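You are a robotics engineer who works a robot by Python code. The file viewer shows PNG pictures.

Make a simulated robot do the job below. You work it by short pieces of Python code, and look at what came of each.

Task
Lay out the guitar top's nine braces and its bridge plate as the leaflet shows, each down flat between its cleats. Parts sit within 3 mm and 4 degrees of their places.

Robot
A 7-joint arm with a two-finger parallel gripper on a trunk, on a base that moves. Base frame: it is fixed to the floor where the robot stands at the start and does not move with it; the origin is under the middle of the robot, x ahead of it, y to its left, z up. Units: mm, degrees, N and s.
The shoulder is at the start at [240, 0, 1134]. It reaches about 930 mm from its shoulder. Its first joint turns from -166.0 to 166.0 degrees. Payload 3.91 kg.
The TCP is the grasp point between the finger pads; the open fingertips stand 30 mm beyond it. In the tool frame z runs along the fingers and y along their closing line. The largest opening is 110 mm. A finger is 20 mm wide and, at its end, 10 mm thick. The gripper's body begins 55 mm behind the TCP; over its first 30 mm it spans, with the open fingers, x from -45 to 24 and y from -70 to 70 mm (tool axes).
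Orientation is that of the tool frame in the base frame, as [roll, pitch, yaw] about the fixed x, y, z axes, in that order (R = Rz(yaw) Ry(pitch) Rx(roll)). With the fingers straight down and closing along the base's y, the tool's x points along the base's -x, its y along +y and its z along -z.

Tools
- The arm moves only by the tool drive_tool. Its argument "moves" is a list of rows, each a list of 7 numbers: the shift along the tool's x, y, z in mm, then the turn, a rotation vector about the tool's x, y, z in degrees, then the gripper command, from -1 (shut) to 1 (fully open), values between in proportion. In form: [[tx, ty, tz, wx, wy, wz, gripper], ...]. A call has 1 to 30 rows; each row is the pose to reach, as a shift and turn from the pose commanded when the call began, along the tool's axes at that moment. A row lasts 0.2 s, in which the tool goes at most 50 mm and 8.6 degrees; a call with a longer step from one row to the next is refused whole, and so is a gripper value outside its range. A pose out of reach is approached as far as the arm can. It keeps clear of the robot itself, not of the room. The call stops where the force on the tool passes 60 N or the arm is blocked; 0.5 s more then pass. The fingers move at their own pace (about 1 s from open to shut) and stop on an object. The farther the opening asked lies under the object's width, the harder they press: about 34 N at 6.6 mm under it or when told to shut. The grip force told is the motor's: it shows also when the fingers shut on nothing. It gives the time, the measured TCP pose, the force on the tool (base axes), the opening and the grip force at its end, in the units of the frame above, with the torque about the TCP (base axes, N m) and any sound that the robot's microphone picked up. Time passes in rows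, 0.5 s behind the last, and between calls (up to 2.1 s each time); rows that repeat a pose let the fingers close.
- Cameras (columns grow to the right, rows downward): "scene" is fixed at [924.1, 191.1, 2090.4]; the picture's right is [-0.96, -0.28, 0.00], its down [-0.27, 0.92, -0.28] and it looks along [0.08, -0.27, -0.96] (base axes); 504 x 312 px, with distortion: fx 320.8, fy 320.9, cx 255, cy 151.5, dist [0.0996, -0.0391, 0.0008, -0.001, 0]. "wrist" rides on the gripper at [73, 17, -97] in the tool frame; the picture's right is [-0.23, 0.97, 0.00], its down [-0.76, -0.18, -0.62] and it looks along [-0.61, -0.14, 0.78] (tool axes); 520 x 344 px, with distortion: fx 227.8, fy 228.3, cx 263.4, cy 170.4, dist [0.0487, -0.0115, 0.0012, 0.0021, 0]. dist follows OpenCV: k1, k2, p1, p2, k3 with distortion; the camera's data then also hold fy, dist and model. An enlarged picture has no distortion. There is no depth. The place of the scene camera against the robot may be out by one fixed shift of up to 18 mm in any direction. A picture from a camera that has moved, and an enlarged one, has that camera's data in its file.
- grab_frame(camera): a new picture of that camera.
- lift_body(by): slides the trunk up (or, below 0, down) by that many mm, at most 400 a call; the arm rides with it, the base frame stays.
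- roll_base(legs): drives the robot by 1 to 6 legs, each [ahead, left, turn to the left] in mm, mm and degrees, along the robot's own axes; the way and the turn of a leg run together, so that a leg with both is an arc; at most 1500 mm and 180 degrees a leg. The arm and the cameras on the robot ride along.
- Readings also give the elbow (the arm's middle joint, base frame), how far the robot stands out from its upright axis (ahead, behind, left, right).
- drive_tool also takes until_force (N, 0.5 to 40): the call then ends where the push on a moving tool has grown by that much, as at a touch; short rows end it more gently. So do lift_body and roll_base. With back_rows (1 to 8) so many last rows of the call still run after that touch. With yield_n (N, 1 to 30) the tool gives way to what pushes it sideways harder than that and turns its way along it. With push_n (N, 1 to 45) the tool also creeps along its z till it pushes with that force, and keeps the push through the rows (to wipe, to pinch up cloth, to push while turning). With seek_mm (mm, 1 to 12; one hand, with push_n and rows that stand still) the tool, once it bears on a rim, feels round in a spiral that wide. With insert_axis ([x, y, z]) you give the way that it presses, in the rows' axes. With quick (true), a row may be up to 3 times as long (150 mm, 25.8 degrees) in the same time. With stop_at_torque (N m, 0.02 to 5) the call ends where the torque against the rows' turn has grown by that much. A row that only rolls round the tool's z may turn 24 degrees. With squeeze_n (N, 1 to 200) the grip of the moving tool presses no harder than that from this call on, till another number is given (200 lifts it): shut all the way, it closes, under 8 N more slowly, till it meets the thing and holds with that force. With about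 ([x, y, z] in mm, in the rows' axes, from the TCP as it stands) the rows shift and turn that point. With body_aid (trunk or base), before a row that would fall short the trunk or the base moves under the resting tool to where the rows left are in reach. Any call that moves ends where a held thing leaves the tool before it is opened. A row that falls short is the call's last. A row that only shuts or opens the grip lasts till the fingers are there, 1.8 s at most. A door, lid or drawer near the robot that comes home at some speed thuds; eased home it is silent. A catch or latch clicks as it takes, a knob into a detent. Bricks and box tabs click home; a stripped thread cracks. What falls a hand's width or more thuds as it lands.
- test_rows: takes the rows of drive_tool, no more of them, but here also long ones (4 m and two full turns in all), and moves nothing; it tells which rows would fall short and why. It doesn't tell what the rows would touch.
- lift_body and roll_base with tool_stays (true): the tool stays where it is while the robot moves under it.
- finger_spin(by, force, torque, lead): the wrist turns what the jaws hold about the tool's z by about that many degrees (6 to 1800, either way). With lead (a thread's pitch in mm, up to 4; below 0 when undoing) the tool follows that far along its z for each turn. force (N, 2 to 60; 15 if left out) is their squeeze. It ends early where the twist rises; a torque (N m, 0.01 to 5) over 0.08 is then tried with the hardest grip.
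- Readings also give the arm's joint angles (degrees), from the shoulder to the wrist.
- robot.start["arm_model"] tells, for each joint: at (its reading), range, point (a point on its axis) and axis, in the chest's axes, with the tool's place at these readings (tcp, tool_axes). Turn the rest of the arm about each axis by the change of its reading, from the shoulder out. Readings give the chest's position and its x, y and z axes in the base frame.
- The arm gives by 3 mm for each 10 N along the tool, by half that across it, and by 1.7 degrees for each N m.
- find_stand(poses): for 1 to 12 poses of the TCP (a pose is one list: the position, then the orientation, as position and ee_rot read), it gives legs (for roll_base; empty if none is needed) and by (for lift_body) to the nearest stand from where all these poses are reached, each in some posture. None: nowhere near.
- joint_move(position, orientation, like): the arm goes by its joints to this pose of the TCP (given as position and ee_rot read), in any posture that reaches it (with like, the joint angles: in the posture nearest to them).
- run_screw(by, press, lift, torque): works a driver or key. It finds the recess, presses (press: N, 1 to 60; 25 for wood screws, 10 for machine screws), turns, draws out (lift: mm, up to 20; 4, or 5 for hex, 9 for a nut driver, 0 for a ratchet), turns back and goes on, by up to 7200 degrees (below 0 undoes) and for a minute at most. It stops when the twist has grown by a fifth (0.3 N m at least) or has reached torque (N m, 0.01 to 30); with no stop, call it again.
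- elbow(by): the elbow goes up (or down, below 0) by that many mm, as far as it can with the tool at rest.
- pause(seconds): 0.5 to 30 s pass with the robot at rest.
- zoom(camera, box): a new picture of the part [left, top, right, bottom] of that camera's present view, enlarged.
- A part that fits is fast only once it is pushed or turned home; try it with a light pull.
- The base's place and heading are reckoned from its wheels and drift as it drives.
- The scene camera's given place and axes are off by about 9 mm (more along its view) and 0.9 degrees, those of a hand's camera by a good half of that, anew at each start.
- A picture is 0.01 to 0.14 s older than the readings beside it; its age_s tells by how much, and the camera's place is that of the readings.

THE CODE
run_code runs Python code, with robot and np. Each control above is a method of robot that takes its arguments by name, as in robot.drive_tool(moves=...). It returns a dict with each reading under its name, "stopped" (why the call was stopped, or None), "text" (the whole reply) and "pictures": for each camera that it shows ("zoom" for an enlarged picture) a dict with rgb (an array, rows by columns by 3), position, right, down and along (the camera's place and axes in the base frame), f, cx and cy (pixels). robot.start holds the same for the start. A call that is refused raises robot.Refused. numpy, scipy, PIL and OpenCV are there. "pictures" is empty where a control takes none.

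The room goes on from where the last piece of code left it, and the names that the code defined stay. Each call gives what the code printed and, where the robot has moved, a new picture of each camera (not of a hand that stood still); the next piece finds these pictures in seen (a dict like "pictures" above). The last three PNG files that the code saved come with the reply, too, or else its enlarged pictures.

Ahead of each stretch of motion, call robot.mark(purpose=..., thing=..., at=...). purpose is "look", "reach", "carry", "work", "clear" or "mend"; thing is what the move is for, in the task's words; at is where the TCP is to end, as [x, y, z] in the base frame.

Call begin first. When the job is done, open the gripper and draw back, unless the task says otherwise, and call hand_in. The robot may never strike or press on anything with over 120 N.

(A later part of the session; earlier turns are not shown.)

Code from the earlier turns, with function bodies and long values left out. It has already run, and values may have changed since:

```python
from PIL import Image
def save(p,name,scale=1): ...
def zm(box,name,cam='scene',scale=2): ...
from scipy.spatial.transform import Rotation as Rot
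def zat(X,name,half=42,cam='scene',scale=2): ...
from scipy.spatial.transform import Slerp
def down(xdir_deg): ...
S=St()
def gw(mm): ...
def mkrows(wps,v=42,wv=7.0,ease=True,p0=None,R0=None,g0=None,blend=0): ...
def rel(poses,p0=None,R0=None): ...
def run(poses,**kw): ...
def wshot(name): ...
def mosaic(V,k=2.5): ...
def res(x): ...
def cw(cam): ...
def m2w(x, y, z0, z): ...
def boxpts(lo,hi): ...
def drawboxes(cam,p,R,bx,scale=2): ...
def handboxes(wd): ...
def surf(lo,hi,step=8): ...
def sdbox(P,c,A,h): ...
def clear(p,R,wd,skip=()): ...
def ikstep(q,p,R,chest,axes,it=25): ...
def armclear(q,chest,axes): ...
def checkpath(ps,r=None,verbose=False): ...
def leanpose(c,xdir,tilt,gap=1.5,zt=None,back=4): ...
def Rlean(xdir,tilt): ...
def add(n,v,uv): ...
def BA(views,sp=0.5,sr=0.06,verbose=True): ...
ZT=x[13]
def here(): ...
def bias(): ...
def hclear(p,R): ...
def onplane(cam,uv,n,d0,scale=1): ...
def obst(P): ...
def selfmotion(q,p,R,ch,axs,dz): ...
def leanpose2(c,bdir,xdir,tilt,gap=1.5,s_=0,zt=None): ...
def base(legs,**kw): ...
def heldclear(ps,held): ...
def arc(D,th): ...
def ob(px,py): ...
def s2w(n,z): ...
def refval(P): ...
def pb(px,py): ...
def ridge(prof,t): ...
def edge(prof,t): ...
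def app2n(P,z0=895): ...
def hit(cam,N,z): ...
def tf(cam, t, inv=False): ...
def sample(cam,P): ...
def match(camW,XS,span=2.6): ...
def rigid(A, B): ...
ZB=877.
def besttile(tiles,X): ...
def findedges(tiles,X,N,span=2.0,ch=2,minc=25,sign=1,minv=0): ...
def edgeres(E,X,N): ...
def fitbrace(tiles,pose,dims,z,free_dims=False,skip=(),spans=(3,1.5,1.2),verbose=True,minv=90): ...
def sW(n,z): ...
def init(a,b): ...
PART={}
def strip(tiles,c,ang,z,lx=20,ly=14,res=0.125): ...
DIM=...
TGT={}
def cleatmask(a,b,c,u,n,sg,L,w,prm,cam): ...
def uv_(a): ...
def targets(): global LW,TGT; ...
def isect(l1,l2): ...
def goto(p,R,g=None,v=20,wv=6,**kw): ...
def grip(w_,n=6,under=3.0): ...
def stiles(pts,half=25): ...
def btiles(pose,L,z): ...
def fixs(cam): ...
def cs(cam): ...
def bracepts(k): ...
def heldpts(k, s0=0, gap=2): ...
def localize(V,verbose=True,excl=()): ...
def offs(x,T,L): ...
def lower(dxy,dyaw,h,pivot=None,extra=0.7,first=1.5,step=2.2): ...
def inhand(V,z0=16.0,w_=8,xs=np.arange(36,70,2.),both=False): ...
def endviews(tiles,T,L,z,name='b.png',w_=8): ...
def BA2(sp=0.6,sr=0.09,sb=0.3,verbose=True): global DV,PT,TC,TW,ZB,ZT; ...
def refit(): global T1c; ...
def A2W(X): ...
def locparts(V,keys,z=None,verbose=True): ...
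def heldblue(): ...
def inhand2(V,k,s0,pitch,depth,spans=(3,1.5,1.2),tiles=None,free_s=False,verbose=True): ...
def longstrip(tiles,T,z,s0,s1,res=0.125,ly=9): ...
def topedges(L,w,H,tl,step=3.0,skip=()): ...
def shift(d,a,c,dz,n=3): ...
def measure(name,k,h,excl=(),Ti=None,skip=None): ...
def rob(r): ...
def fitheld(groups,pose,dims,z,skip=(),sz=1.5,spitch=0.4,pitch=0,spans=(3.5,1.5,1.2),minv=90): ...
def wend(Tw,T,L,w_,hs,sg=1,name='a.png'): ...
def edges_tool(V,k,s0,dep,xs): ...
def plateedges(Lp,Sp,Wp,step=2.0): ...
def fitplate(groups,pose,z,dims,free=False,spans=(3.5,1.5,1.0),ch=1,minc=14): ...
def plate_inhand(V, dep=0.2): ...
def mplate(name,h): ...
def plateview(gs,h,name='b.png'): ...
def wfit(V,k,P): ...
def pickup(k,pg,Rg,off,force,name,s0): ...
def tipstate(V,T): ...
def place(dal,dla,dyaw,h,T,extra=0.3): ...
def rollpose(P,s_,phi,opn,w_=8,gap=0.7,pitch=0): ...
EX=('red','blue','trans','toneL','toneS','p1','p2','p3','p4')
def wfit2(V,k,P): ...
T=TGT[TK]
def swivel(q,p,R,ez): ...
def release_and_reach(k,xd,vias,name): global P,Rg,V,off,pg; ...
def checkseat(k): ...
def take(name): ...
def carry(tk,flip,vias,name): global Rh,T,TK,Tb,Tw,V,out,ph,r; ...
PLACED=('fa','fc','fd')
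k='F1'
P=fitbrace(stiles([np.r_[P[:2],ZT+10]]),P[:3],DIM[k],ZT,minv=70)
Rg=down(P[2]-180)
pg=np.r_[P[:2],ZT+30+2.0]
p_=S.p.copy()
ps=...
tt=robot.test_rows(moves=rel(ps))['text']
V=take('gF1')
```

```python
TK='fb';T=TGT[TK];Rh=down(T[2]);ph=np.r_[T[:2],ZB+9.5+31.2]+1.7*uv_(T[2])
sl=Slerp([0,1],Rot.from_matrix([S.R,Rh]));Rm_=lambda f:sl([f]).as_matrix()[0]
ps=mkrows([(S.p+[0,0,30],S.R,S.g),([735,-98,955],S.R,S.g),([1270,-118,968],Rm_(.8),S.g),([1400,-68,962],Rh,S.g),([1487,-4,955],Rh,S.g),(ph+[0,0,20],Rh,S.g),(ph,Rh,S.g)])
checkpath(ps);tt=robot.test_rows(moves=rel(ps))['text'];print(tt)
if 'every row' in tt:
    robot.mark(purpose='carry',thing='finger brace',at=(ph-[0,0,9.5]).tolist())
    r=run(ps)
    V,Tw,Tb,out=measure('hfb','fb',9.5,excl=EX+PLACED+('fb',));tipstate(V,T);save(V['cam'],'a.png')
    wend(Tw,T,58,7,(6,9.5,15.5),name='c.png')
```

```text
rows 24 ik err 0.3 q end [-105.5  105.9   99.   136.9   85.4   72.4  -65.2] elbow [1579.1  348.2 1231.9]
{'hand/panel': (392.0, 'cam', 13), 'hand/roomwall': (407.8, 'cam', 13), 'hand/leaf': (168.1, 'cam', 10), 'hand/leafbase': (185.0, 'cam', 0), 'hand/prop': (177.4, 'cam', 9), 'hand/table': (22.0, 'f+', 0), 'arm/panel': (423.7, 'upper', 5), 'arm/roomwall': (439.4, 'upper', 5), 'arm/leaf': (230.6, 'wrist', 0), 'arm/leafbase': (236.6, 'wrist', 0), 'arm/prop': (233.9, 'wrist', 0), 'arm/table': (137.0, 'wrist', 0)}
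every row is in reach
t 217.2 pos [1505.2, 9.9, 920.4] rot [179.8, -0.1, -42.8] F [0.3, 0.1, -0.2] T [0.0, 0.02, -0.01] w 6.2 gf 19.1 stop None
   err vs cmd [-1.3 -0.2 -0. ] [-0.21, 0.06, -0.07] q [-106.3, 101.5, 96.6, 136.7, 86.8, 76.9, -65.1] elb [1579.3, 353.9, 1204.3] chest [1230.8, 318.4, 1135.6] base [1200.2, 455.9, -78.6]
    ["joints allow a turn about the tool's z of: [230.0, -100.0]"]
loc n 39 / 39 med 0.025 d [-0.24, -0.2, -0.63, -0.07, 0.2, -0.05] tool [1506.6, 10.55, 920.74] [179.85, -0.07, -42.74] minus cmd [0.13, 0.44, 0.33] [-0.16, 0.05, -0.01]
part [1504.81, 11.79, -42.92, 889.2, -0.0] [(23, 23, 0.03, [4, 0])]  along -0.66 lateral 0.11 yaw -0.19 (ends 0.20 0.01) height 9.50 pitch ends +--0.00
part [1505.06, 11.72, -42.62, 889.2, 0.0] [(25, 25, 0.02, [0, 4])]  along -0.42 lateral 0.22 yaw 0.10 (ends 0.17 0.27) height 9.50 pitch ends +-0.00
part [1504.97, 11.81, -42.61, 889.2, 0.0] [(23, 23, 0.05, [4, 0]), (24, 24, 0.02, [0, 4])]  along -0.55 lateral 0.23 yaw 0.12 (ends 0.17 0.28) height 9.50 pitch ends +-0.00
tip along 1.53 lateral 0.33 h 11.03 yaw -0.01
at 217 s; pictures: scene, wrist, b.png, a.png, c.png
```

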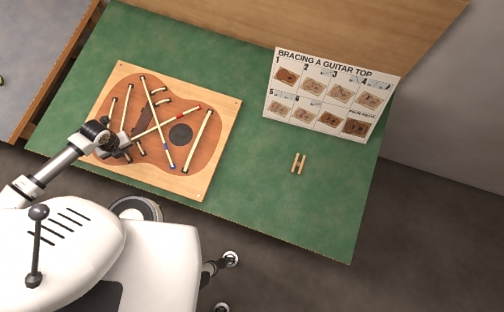

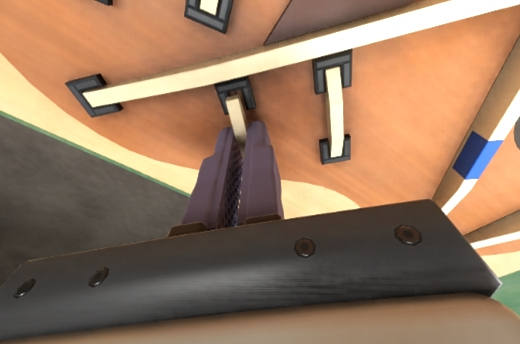

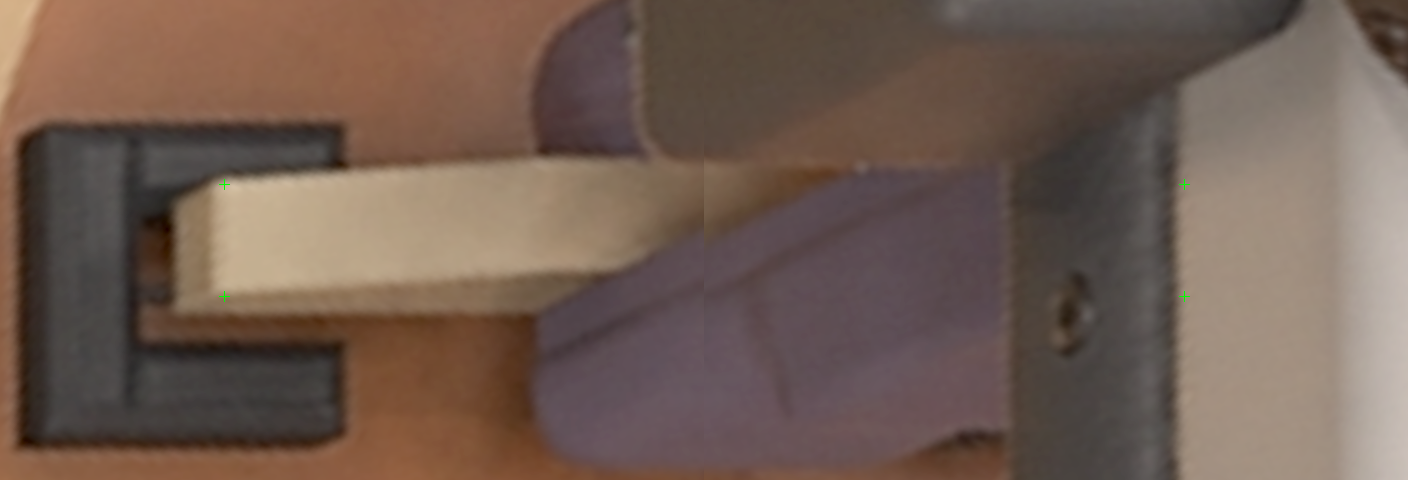

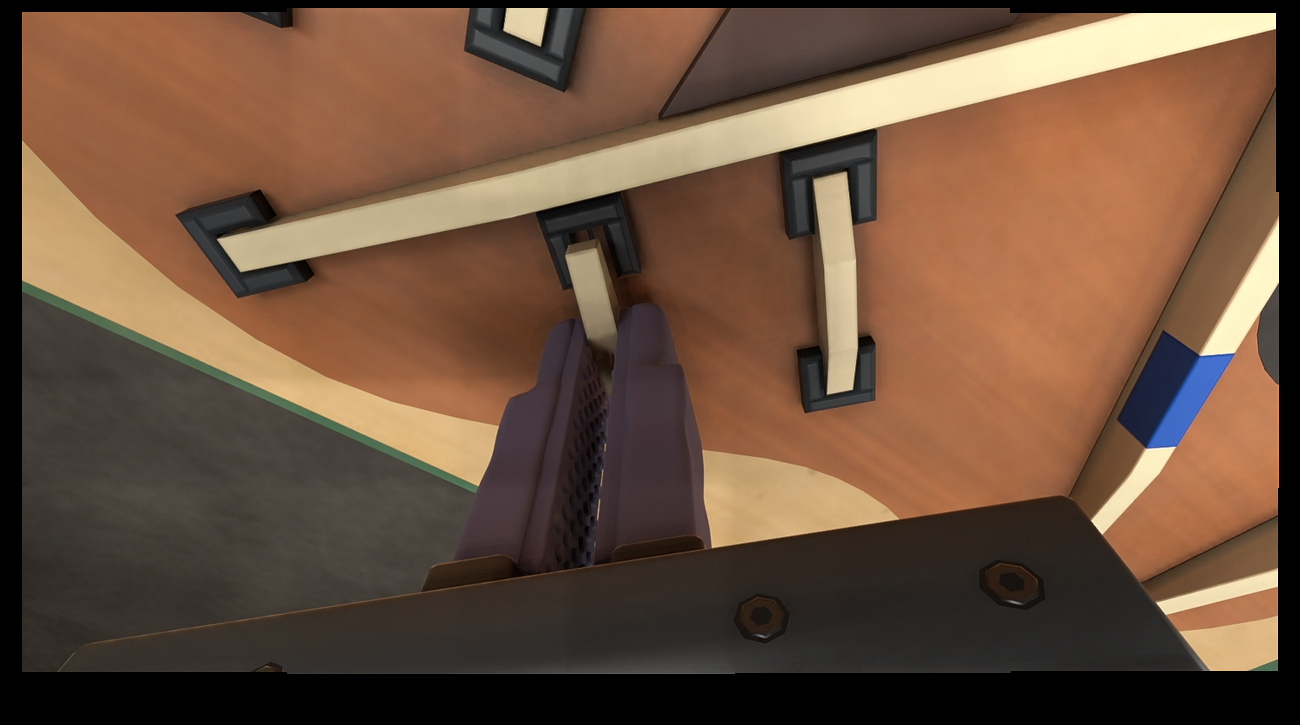

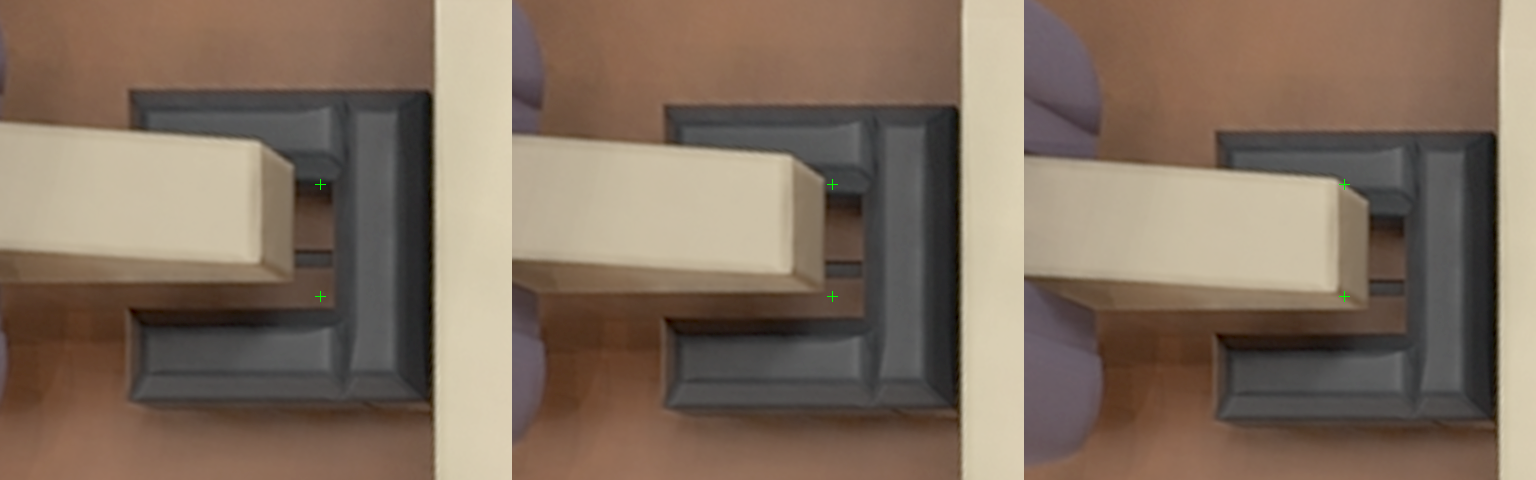

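```python
r=place(0.5,-0.3,0,9.3,T)
V,Tw,Tb,out=measure('pfb','fb',0,excl=EX+PLACED+('fb',));tipstate(V,T);wend(Tw,T,58,7,(0,6),name='c.png')
```

```text
t 218.9 pos [1505.8, 7.4, 912.8] rot [179.9, -0.2, -42.8] F [0.3, 0.0, -1.1] T [0.0, 0.0, 0.01] w 6.2 gf 19.8 stop None
   err vs cmd [-0.8 -2.2  2. ] [-0.21, -0.08, -0.07] q [-105.9, 100.1, 98.0, 136.5, 88.8, 77.0, -65.6] elb [1582.6, 353.3, 1195.8] chest [1232.9, 319.7, 1136.6] base [1200.2, 455.9, -78.6]
    ["joints allow a turn about the tool's z of: [230.0, -100.0]"]
loc n 32 / 32 med 0.028 d [-0.42, 0.11, -0.33, -0.02, 0.01, -0.17] tool [1506.78, 9.47, 911.69] [179.99, -0.11, -42.79] minus cmd [0.14, -0.08, 0.88] [-0.08, -0.08, -0.07]
part [1505.36, 10.93, -42.78, 879.7, -0.0] [(25, 25, 0.03, [4, 0])]  along 0.33 lateral -0.15 yaw -0.05 (ends -0.13 -0.18) height 0.00 pitch ends +--0.00
part [1505.26, 10.84, -42.62, 879.7, 0.0] [(24, 24, 0.05, [0, 4])]  along 0.32 lateral -0.29 yaw 0.10 (ends -0.35 -0.24) height 0.00 pitch ends +-0.00
part [1505.33, 10.9, -42.9, 879.7, 0.0] [(25, 25, 0.03, [4, 0]), (24, 24, 0.05, [0, 4])]  along 0.33 lateral -0.20 yaw -0.17 (ends -0.11 -0.28) height 0.00 pitch ends +-0.00
tip along 2.42 lateral -0.27 h 1.98 yaw -0.07
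at 219 s; pictures: scene, wrist, b.png, c.png
```

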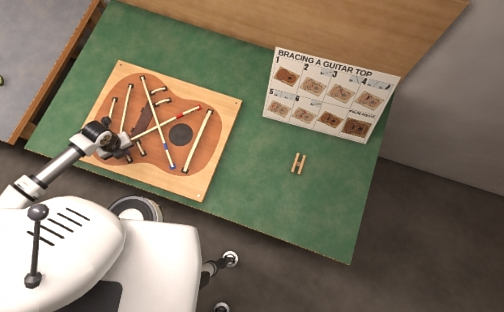

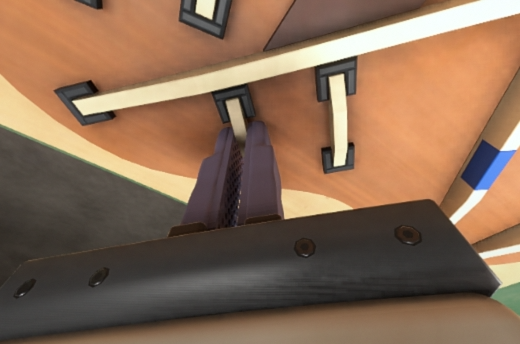

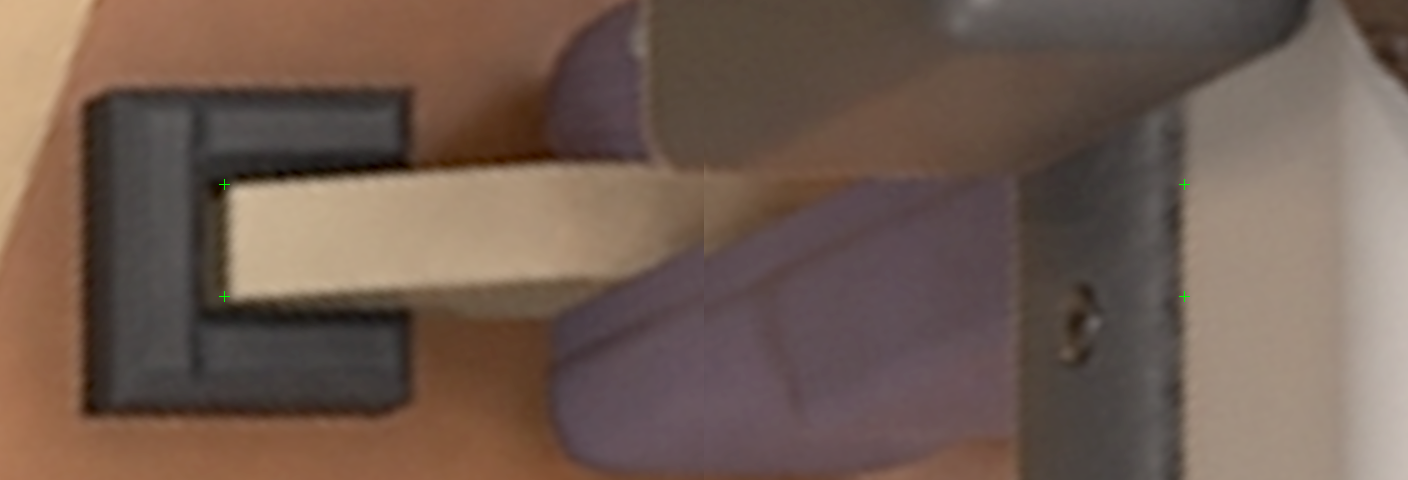

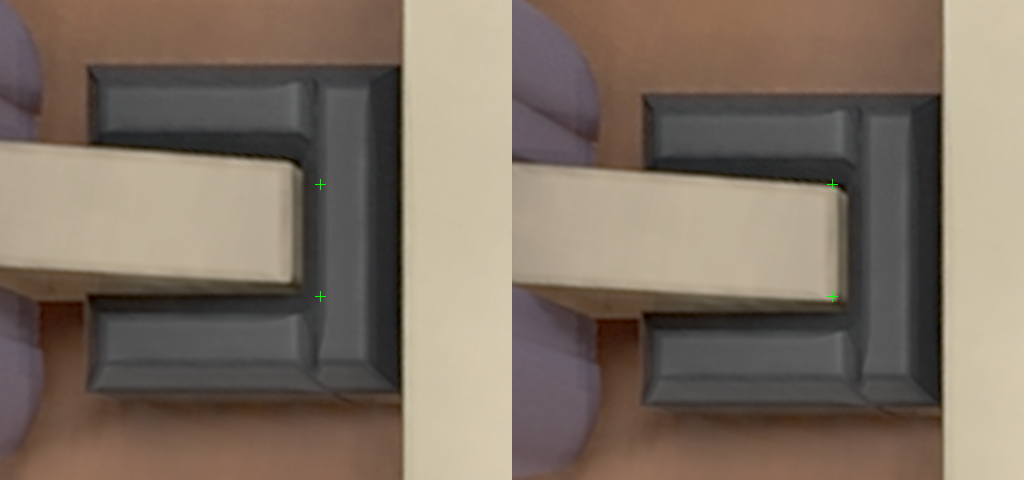

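```python
p_=S.p-[0,0,0.3]
pe=np.array([1610,15,1070.])
ps=mkrows([(p_+[0,0,32],S.R,gw(16)),(p_+[20,0,75],S.R,gw(50)),(pe,S.R,1.0)],p0=p_,g0=gw(16))
checkpath(ps);tt=robot.test_rows(moves=rel(ps))['text'];print(tt)
if 'every row' in tt:
    robot.mark(purpose='clear',thing='finger brace',at=pe.tolist())
    r=run([(p_,S.R,gw(16))]*3)
    if not r['stopped'] and r['width']>12: r=run(ps)
    z=zm([80,60,240,195],'a.png',scale=2)
```

```text
rows 7 ik err 0.2 q end [-110.6  108.2   78.9  117.2   68.8   91.1  -44.4] elbow [1559.1  372.8 1255.5]
{'hand/panel': (535.9, 'cam', 0), 'hand/roomwall': (551.7, 'cam', 0), 'hand/leaf': (494.1, 'rail', 0), 'hand/leafbase': (495.5, 'rail', 0), 'hand/prop': (565.2, 'rail', 0), 'hand/table': (37.9, 'f+', 0), 'arm/panel': (578.6, 'wrist', 0), 'arm/roomwall': (594.3, 'wrist', 0), 'arm/leaf': (529.3, 'wrist', 0), 'arm/leafbase': (530.8, 'wrist', 0), 'arm/prop': (594.0, 'upper', 0), 'arm/table': (152.9, 'wrist', 0)}
every row is in reach
t 220.1 pos [1506.6, 8.8, 910.5] rot [179.9, -0.2, -42.8] F [0.9, -1.0, 0.0] T [-0.01, 0.02, 0.0] w 15.8 gf 0.0 stop None
   err vs cmd [-0.  -0.8 -0. ] [-0.21, -0.08, -0.07] q [-105.8, 100.1, 98.1, 136.5, 89.0, 77.0, -65.6] elb [1582.0, 354.8, 1195.4] chest [1232.9, 319.7, 1136.6] base [1200.2, 455.9, -78.6]
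    ['mean force: [0.04, 0.01, 0.37]', "joints allow a turn about the tool's z of: [230.0, -100.0]"]
t 221.9 pos [1607.7, 13.6, 1071.2] rot [179.8, 0.0, -42.8] F [0.2, -0.7, -0.3] T [0.03, -0.01, 0.0] w 109.8 gf 0.1 stop None
   err vs cmd [-2.3 -1.4  1.2] [-0.15, 0.14, -0.07] q [-110.5, 108.4, 79.1, 117.1, 68.6, 90.8, -44.3] elb [1557.7, 372.5, 1256.0] chest [1232.9, 319.7, 1136.5] base [1200.2, 455.9, -78.6]
    ["joints allow a turn about the tool's z of: [220.0, -20.0]"]
at 222 s; pictures: scene, wrist, a.png
```

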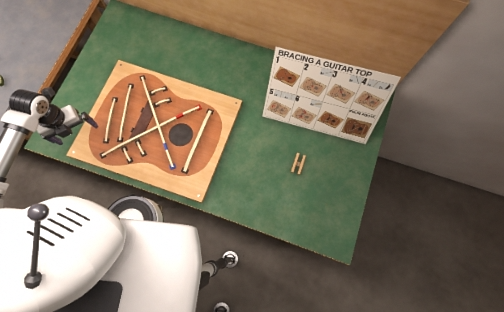

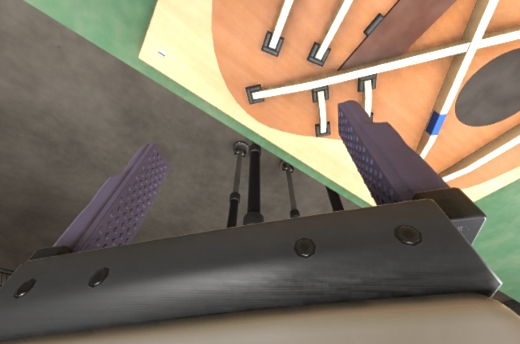

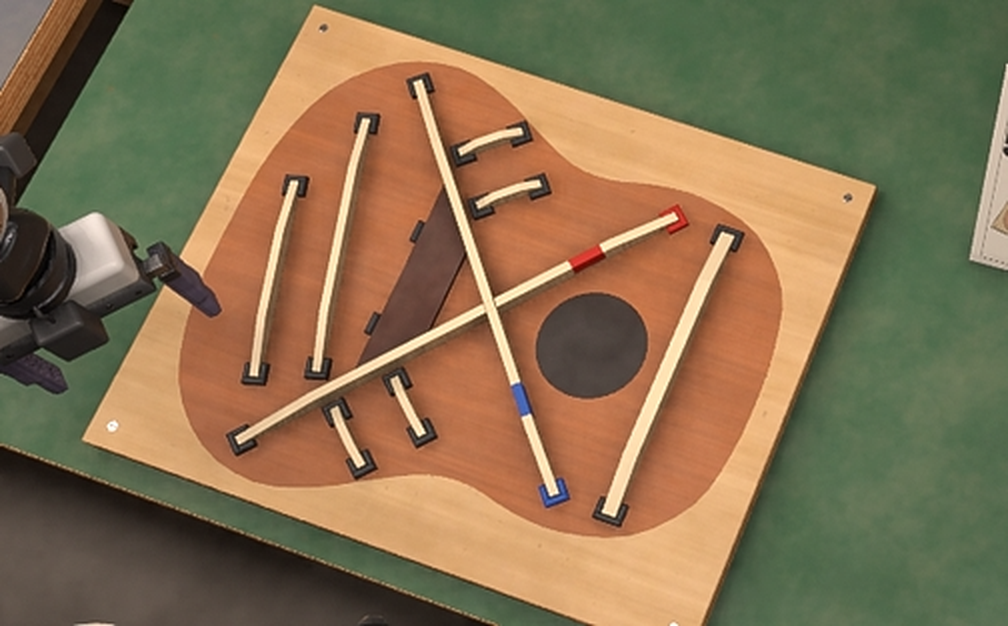

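```python
rows=[]
for k in ('red','blue','trans','toneL','toneS','fa','fb','fc','fd'):
    print(k,end=' ');checkseat(k)
    rows.append(np.array(Image.open('b.png').resize((704,240),Image.LANCZOS)))
rows.append(np.zeros_like(rows[0]))
save(np.vstack([np.hstack(rows[i:i+2]) for i in range(0,10,2)]),'b.png')
zat(np.r_[TGT['plate'][:2],ZB+3],'a.png',half=36)
zm([340,100,385,145],'c.png',scale=2)
```

```text
red part [1453.21, -108.66, 47.37, 879.7, -0.0] [(240, 240, 0.06, [4, 4])]  along -0.09 lateral -0.09 yaw 0.10 (ends -0.44 0.26) height -0.00 pitch ends +--0.00
blue part [1452.19, -154.14, -50.69, 879.7, 0.0] [(250, 250, 0.05, [4, 4])]  along 0.11 lateral 0.17 yaw 0.11 (ends -0.21 0.54) height 0.00 pitch ends +-0.00
trans part [1269.67, -125.51, -91.72, 879.7, 0.0] [(182, 164, 0.07, [0, 4])]  along -0.21 lateral 0.21 yaw -0.01 (ends 0.22 0.19) height 0.00 pitch ends +-0.00
toneL part [1582.89, -149.06, -76.27, 879.7, 0.0] [(164, 160, 0.06, [4, 4])]  along -0.39 lateral -0.31 yaw -0.03 (ends -0.26 -0.37) height 0.00 pitch ends +-0.00
toneS part [1625.1, -101.67, -76.16, 879.7, -0.0] [(125, 125, 0.03, [4, 4])]  along 0.06 lateral -0.15 yaw 0.06 (ends -0.25 -0.06) height -0.00 pitch ends +--0.00
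fa part [1468.18, -29.13, -42.51, 879.7, 0.0] [(82, 82, 0.03, [4, 4])]  along 0.20 lateral 0.28 yaw 0.22 (ends 0.16 0.39) height 0.00 pitch ends +-0.00
fb part [1505.45, 10.97, -42.62, 879.7, 0.0] [(82, 82, 0.03, [4, 4])]  along 0.37 lateral -0.07 yaw 0.11 (ends -0.12 -0.01) height 0.00 pitch ends +-0.00
fc part [1461.58, -234.57, 39.25, 879.7, 0.0] [(82, 82, 0.06, [4, 4])]  along -0.34 lateral -0.32 yaw 0.05 (ends -0.34 -0.29) height 0.00 pitch ends +-0.00
fd part [1496.38, -277.01, 38.92, 879.7, 0.0] [(82, 82, 0.06, [4, 4])]  along -0.26 lateral -0.01 yaw -0.40 (ends 0.19 -0.21) height 0.00 pitch ends +-0.00
at 222 s; pictures: b.png, a.png, c.png
```

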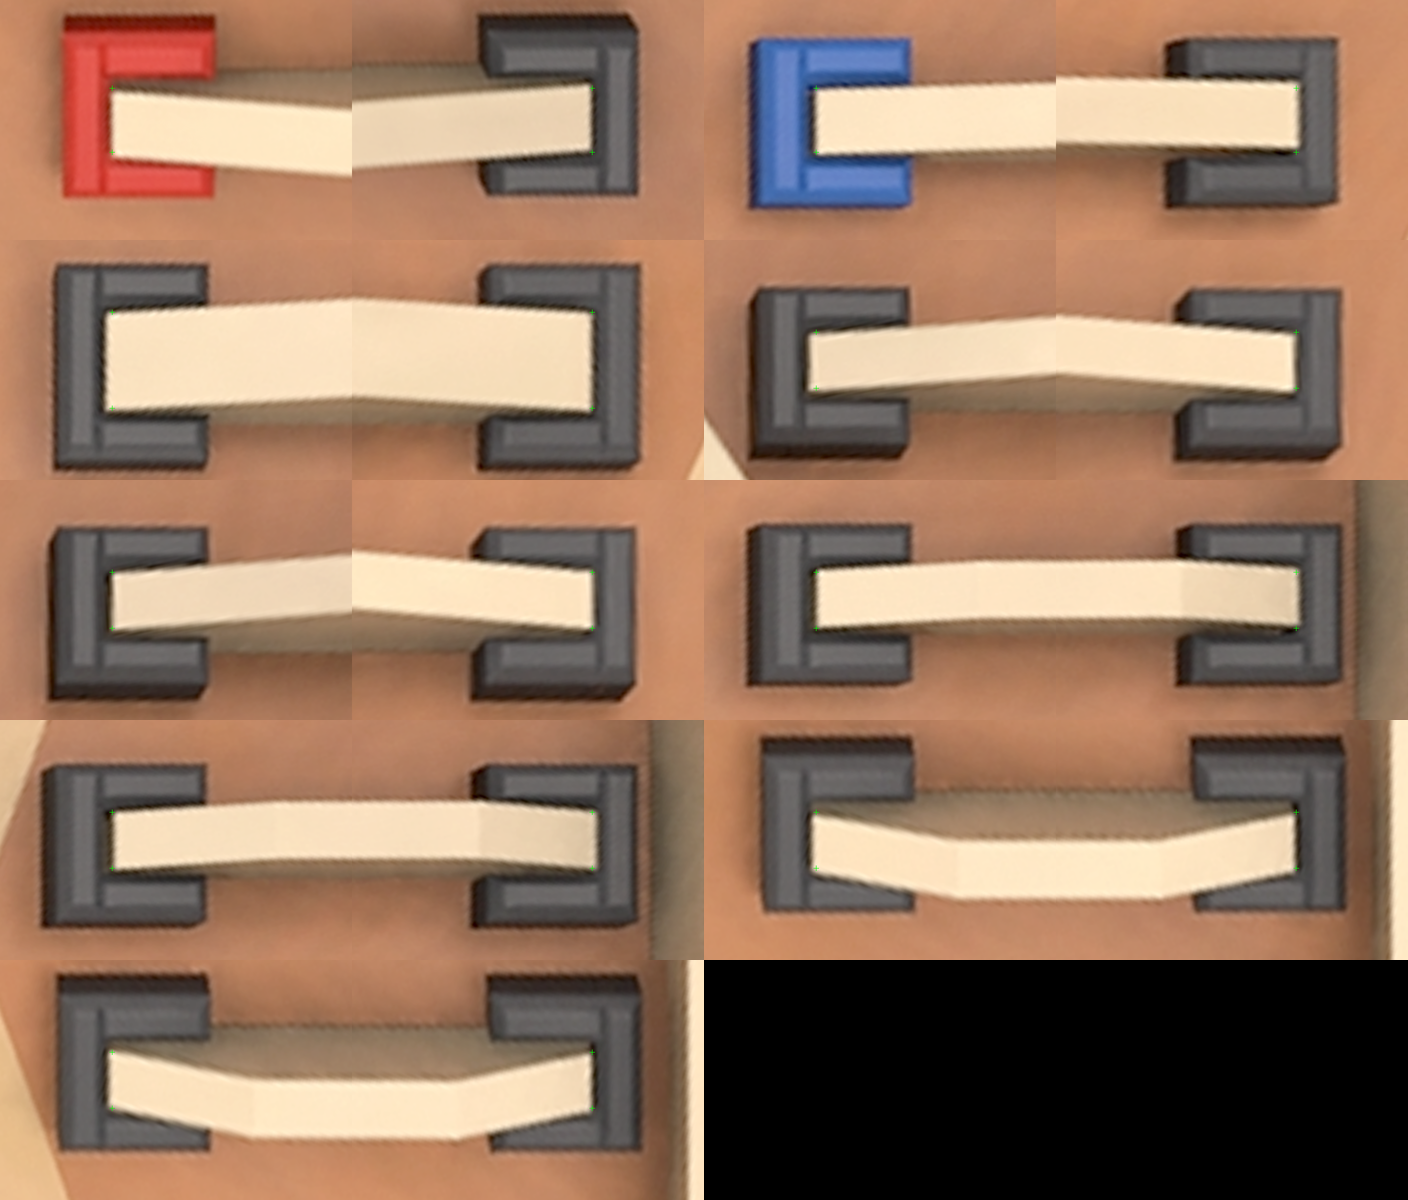

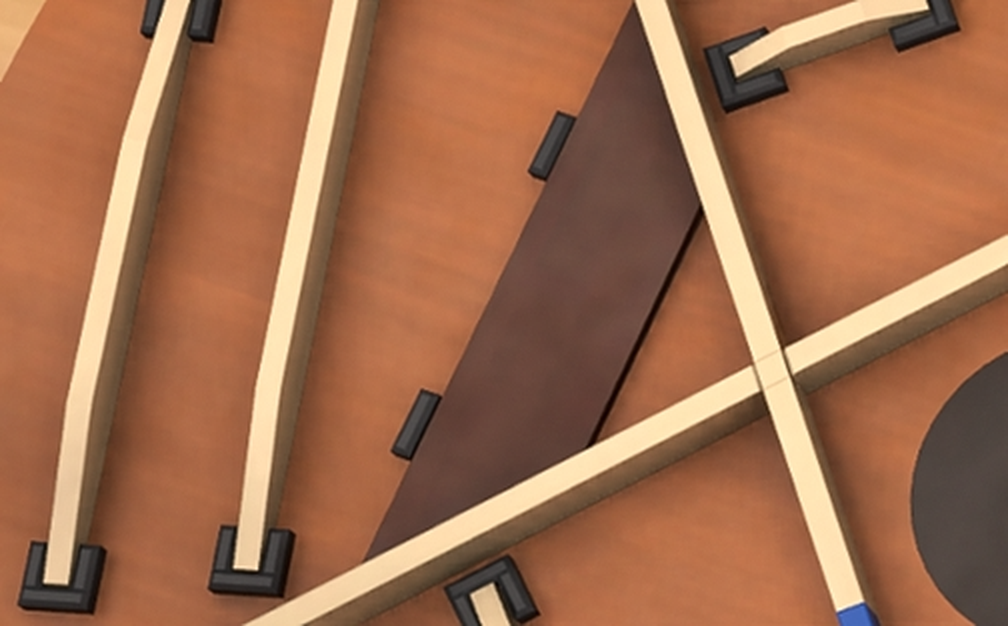

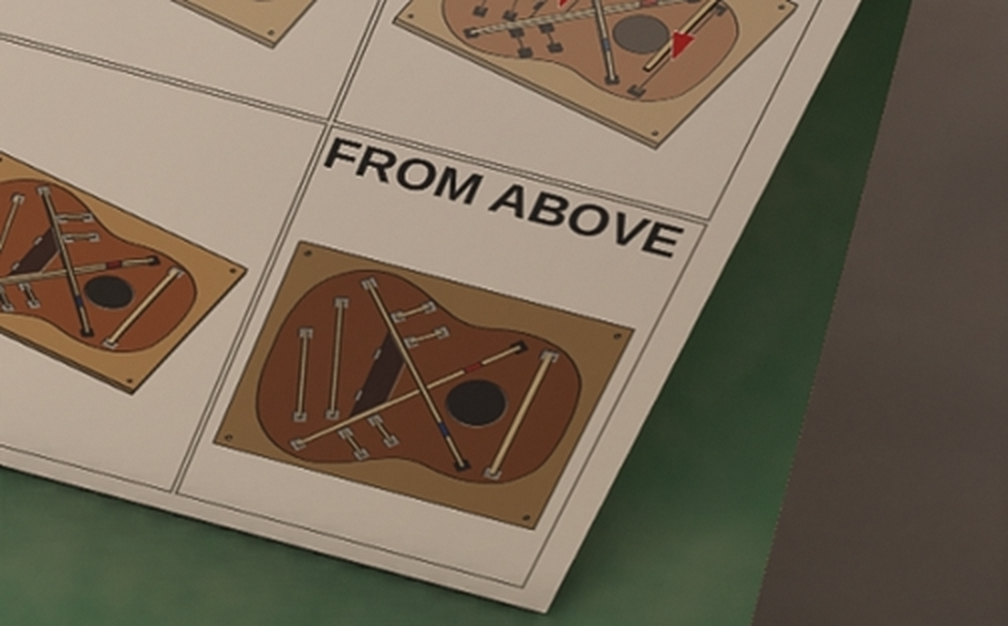

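Request:
hand_in()

```text
Handed in.
```

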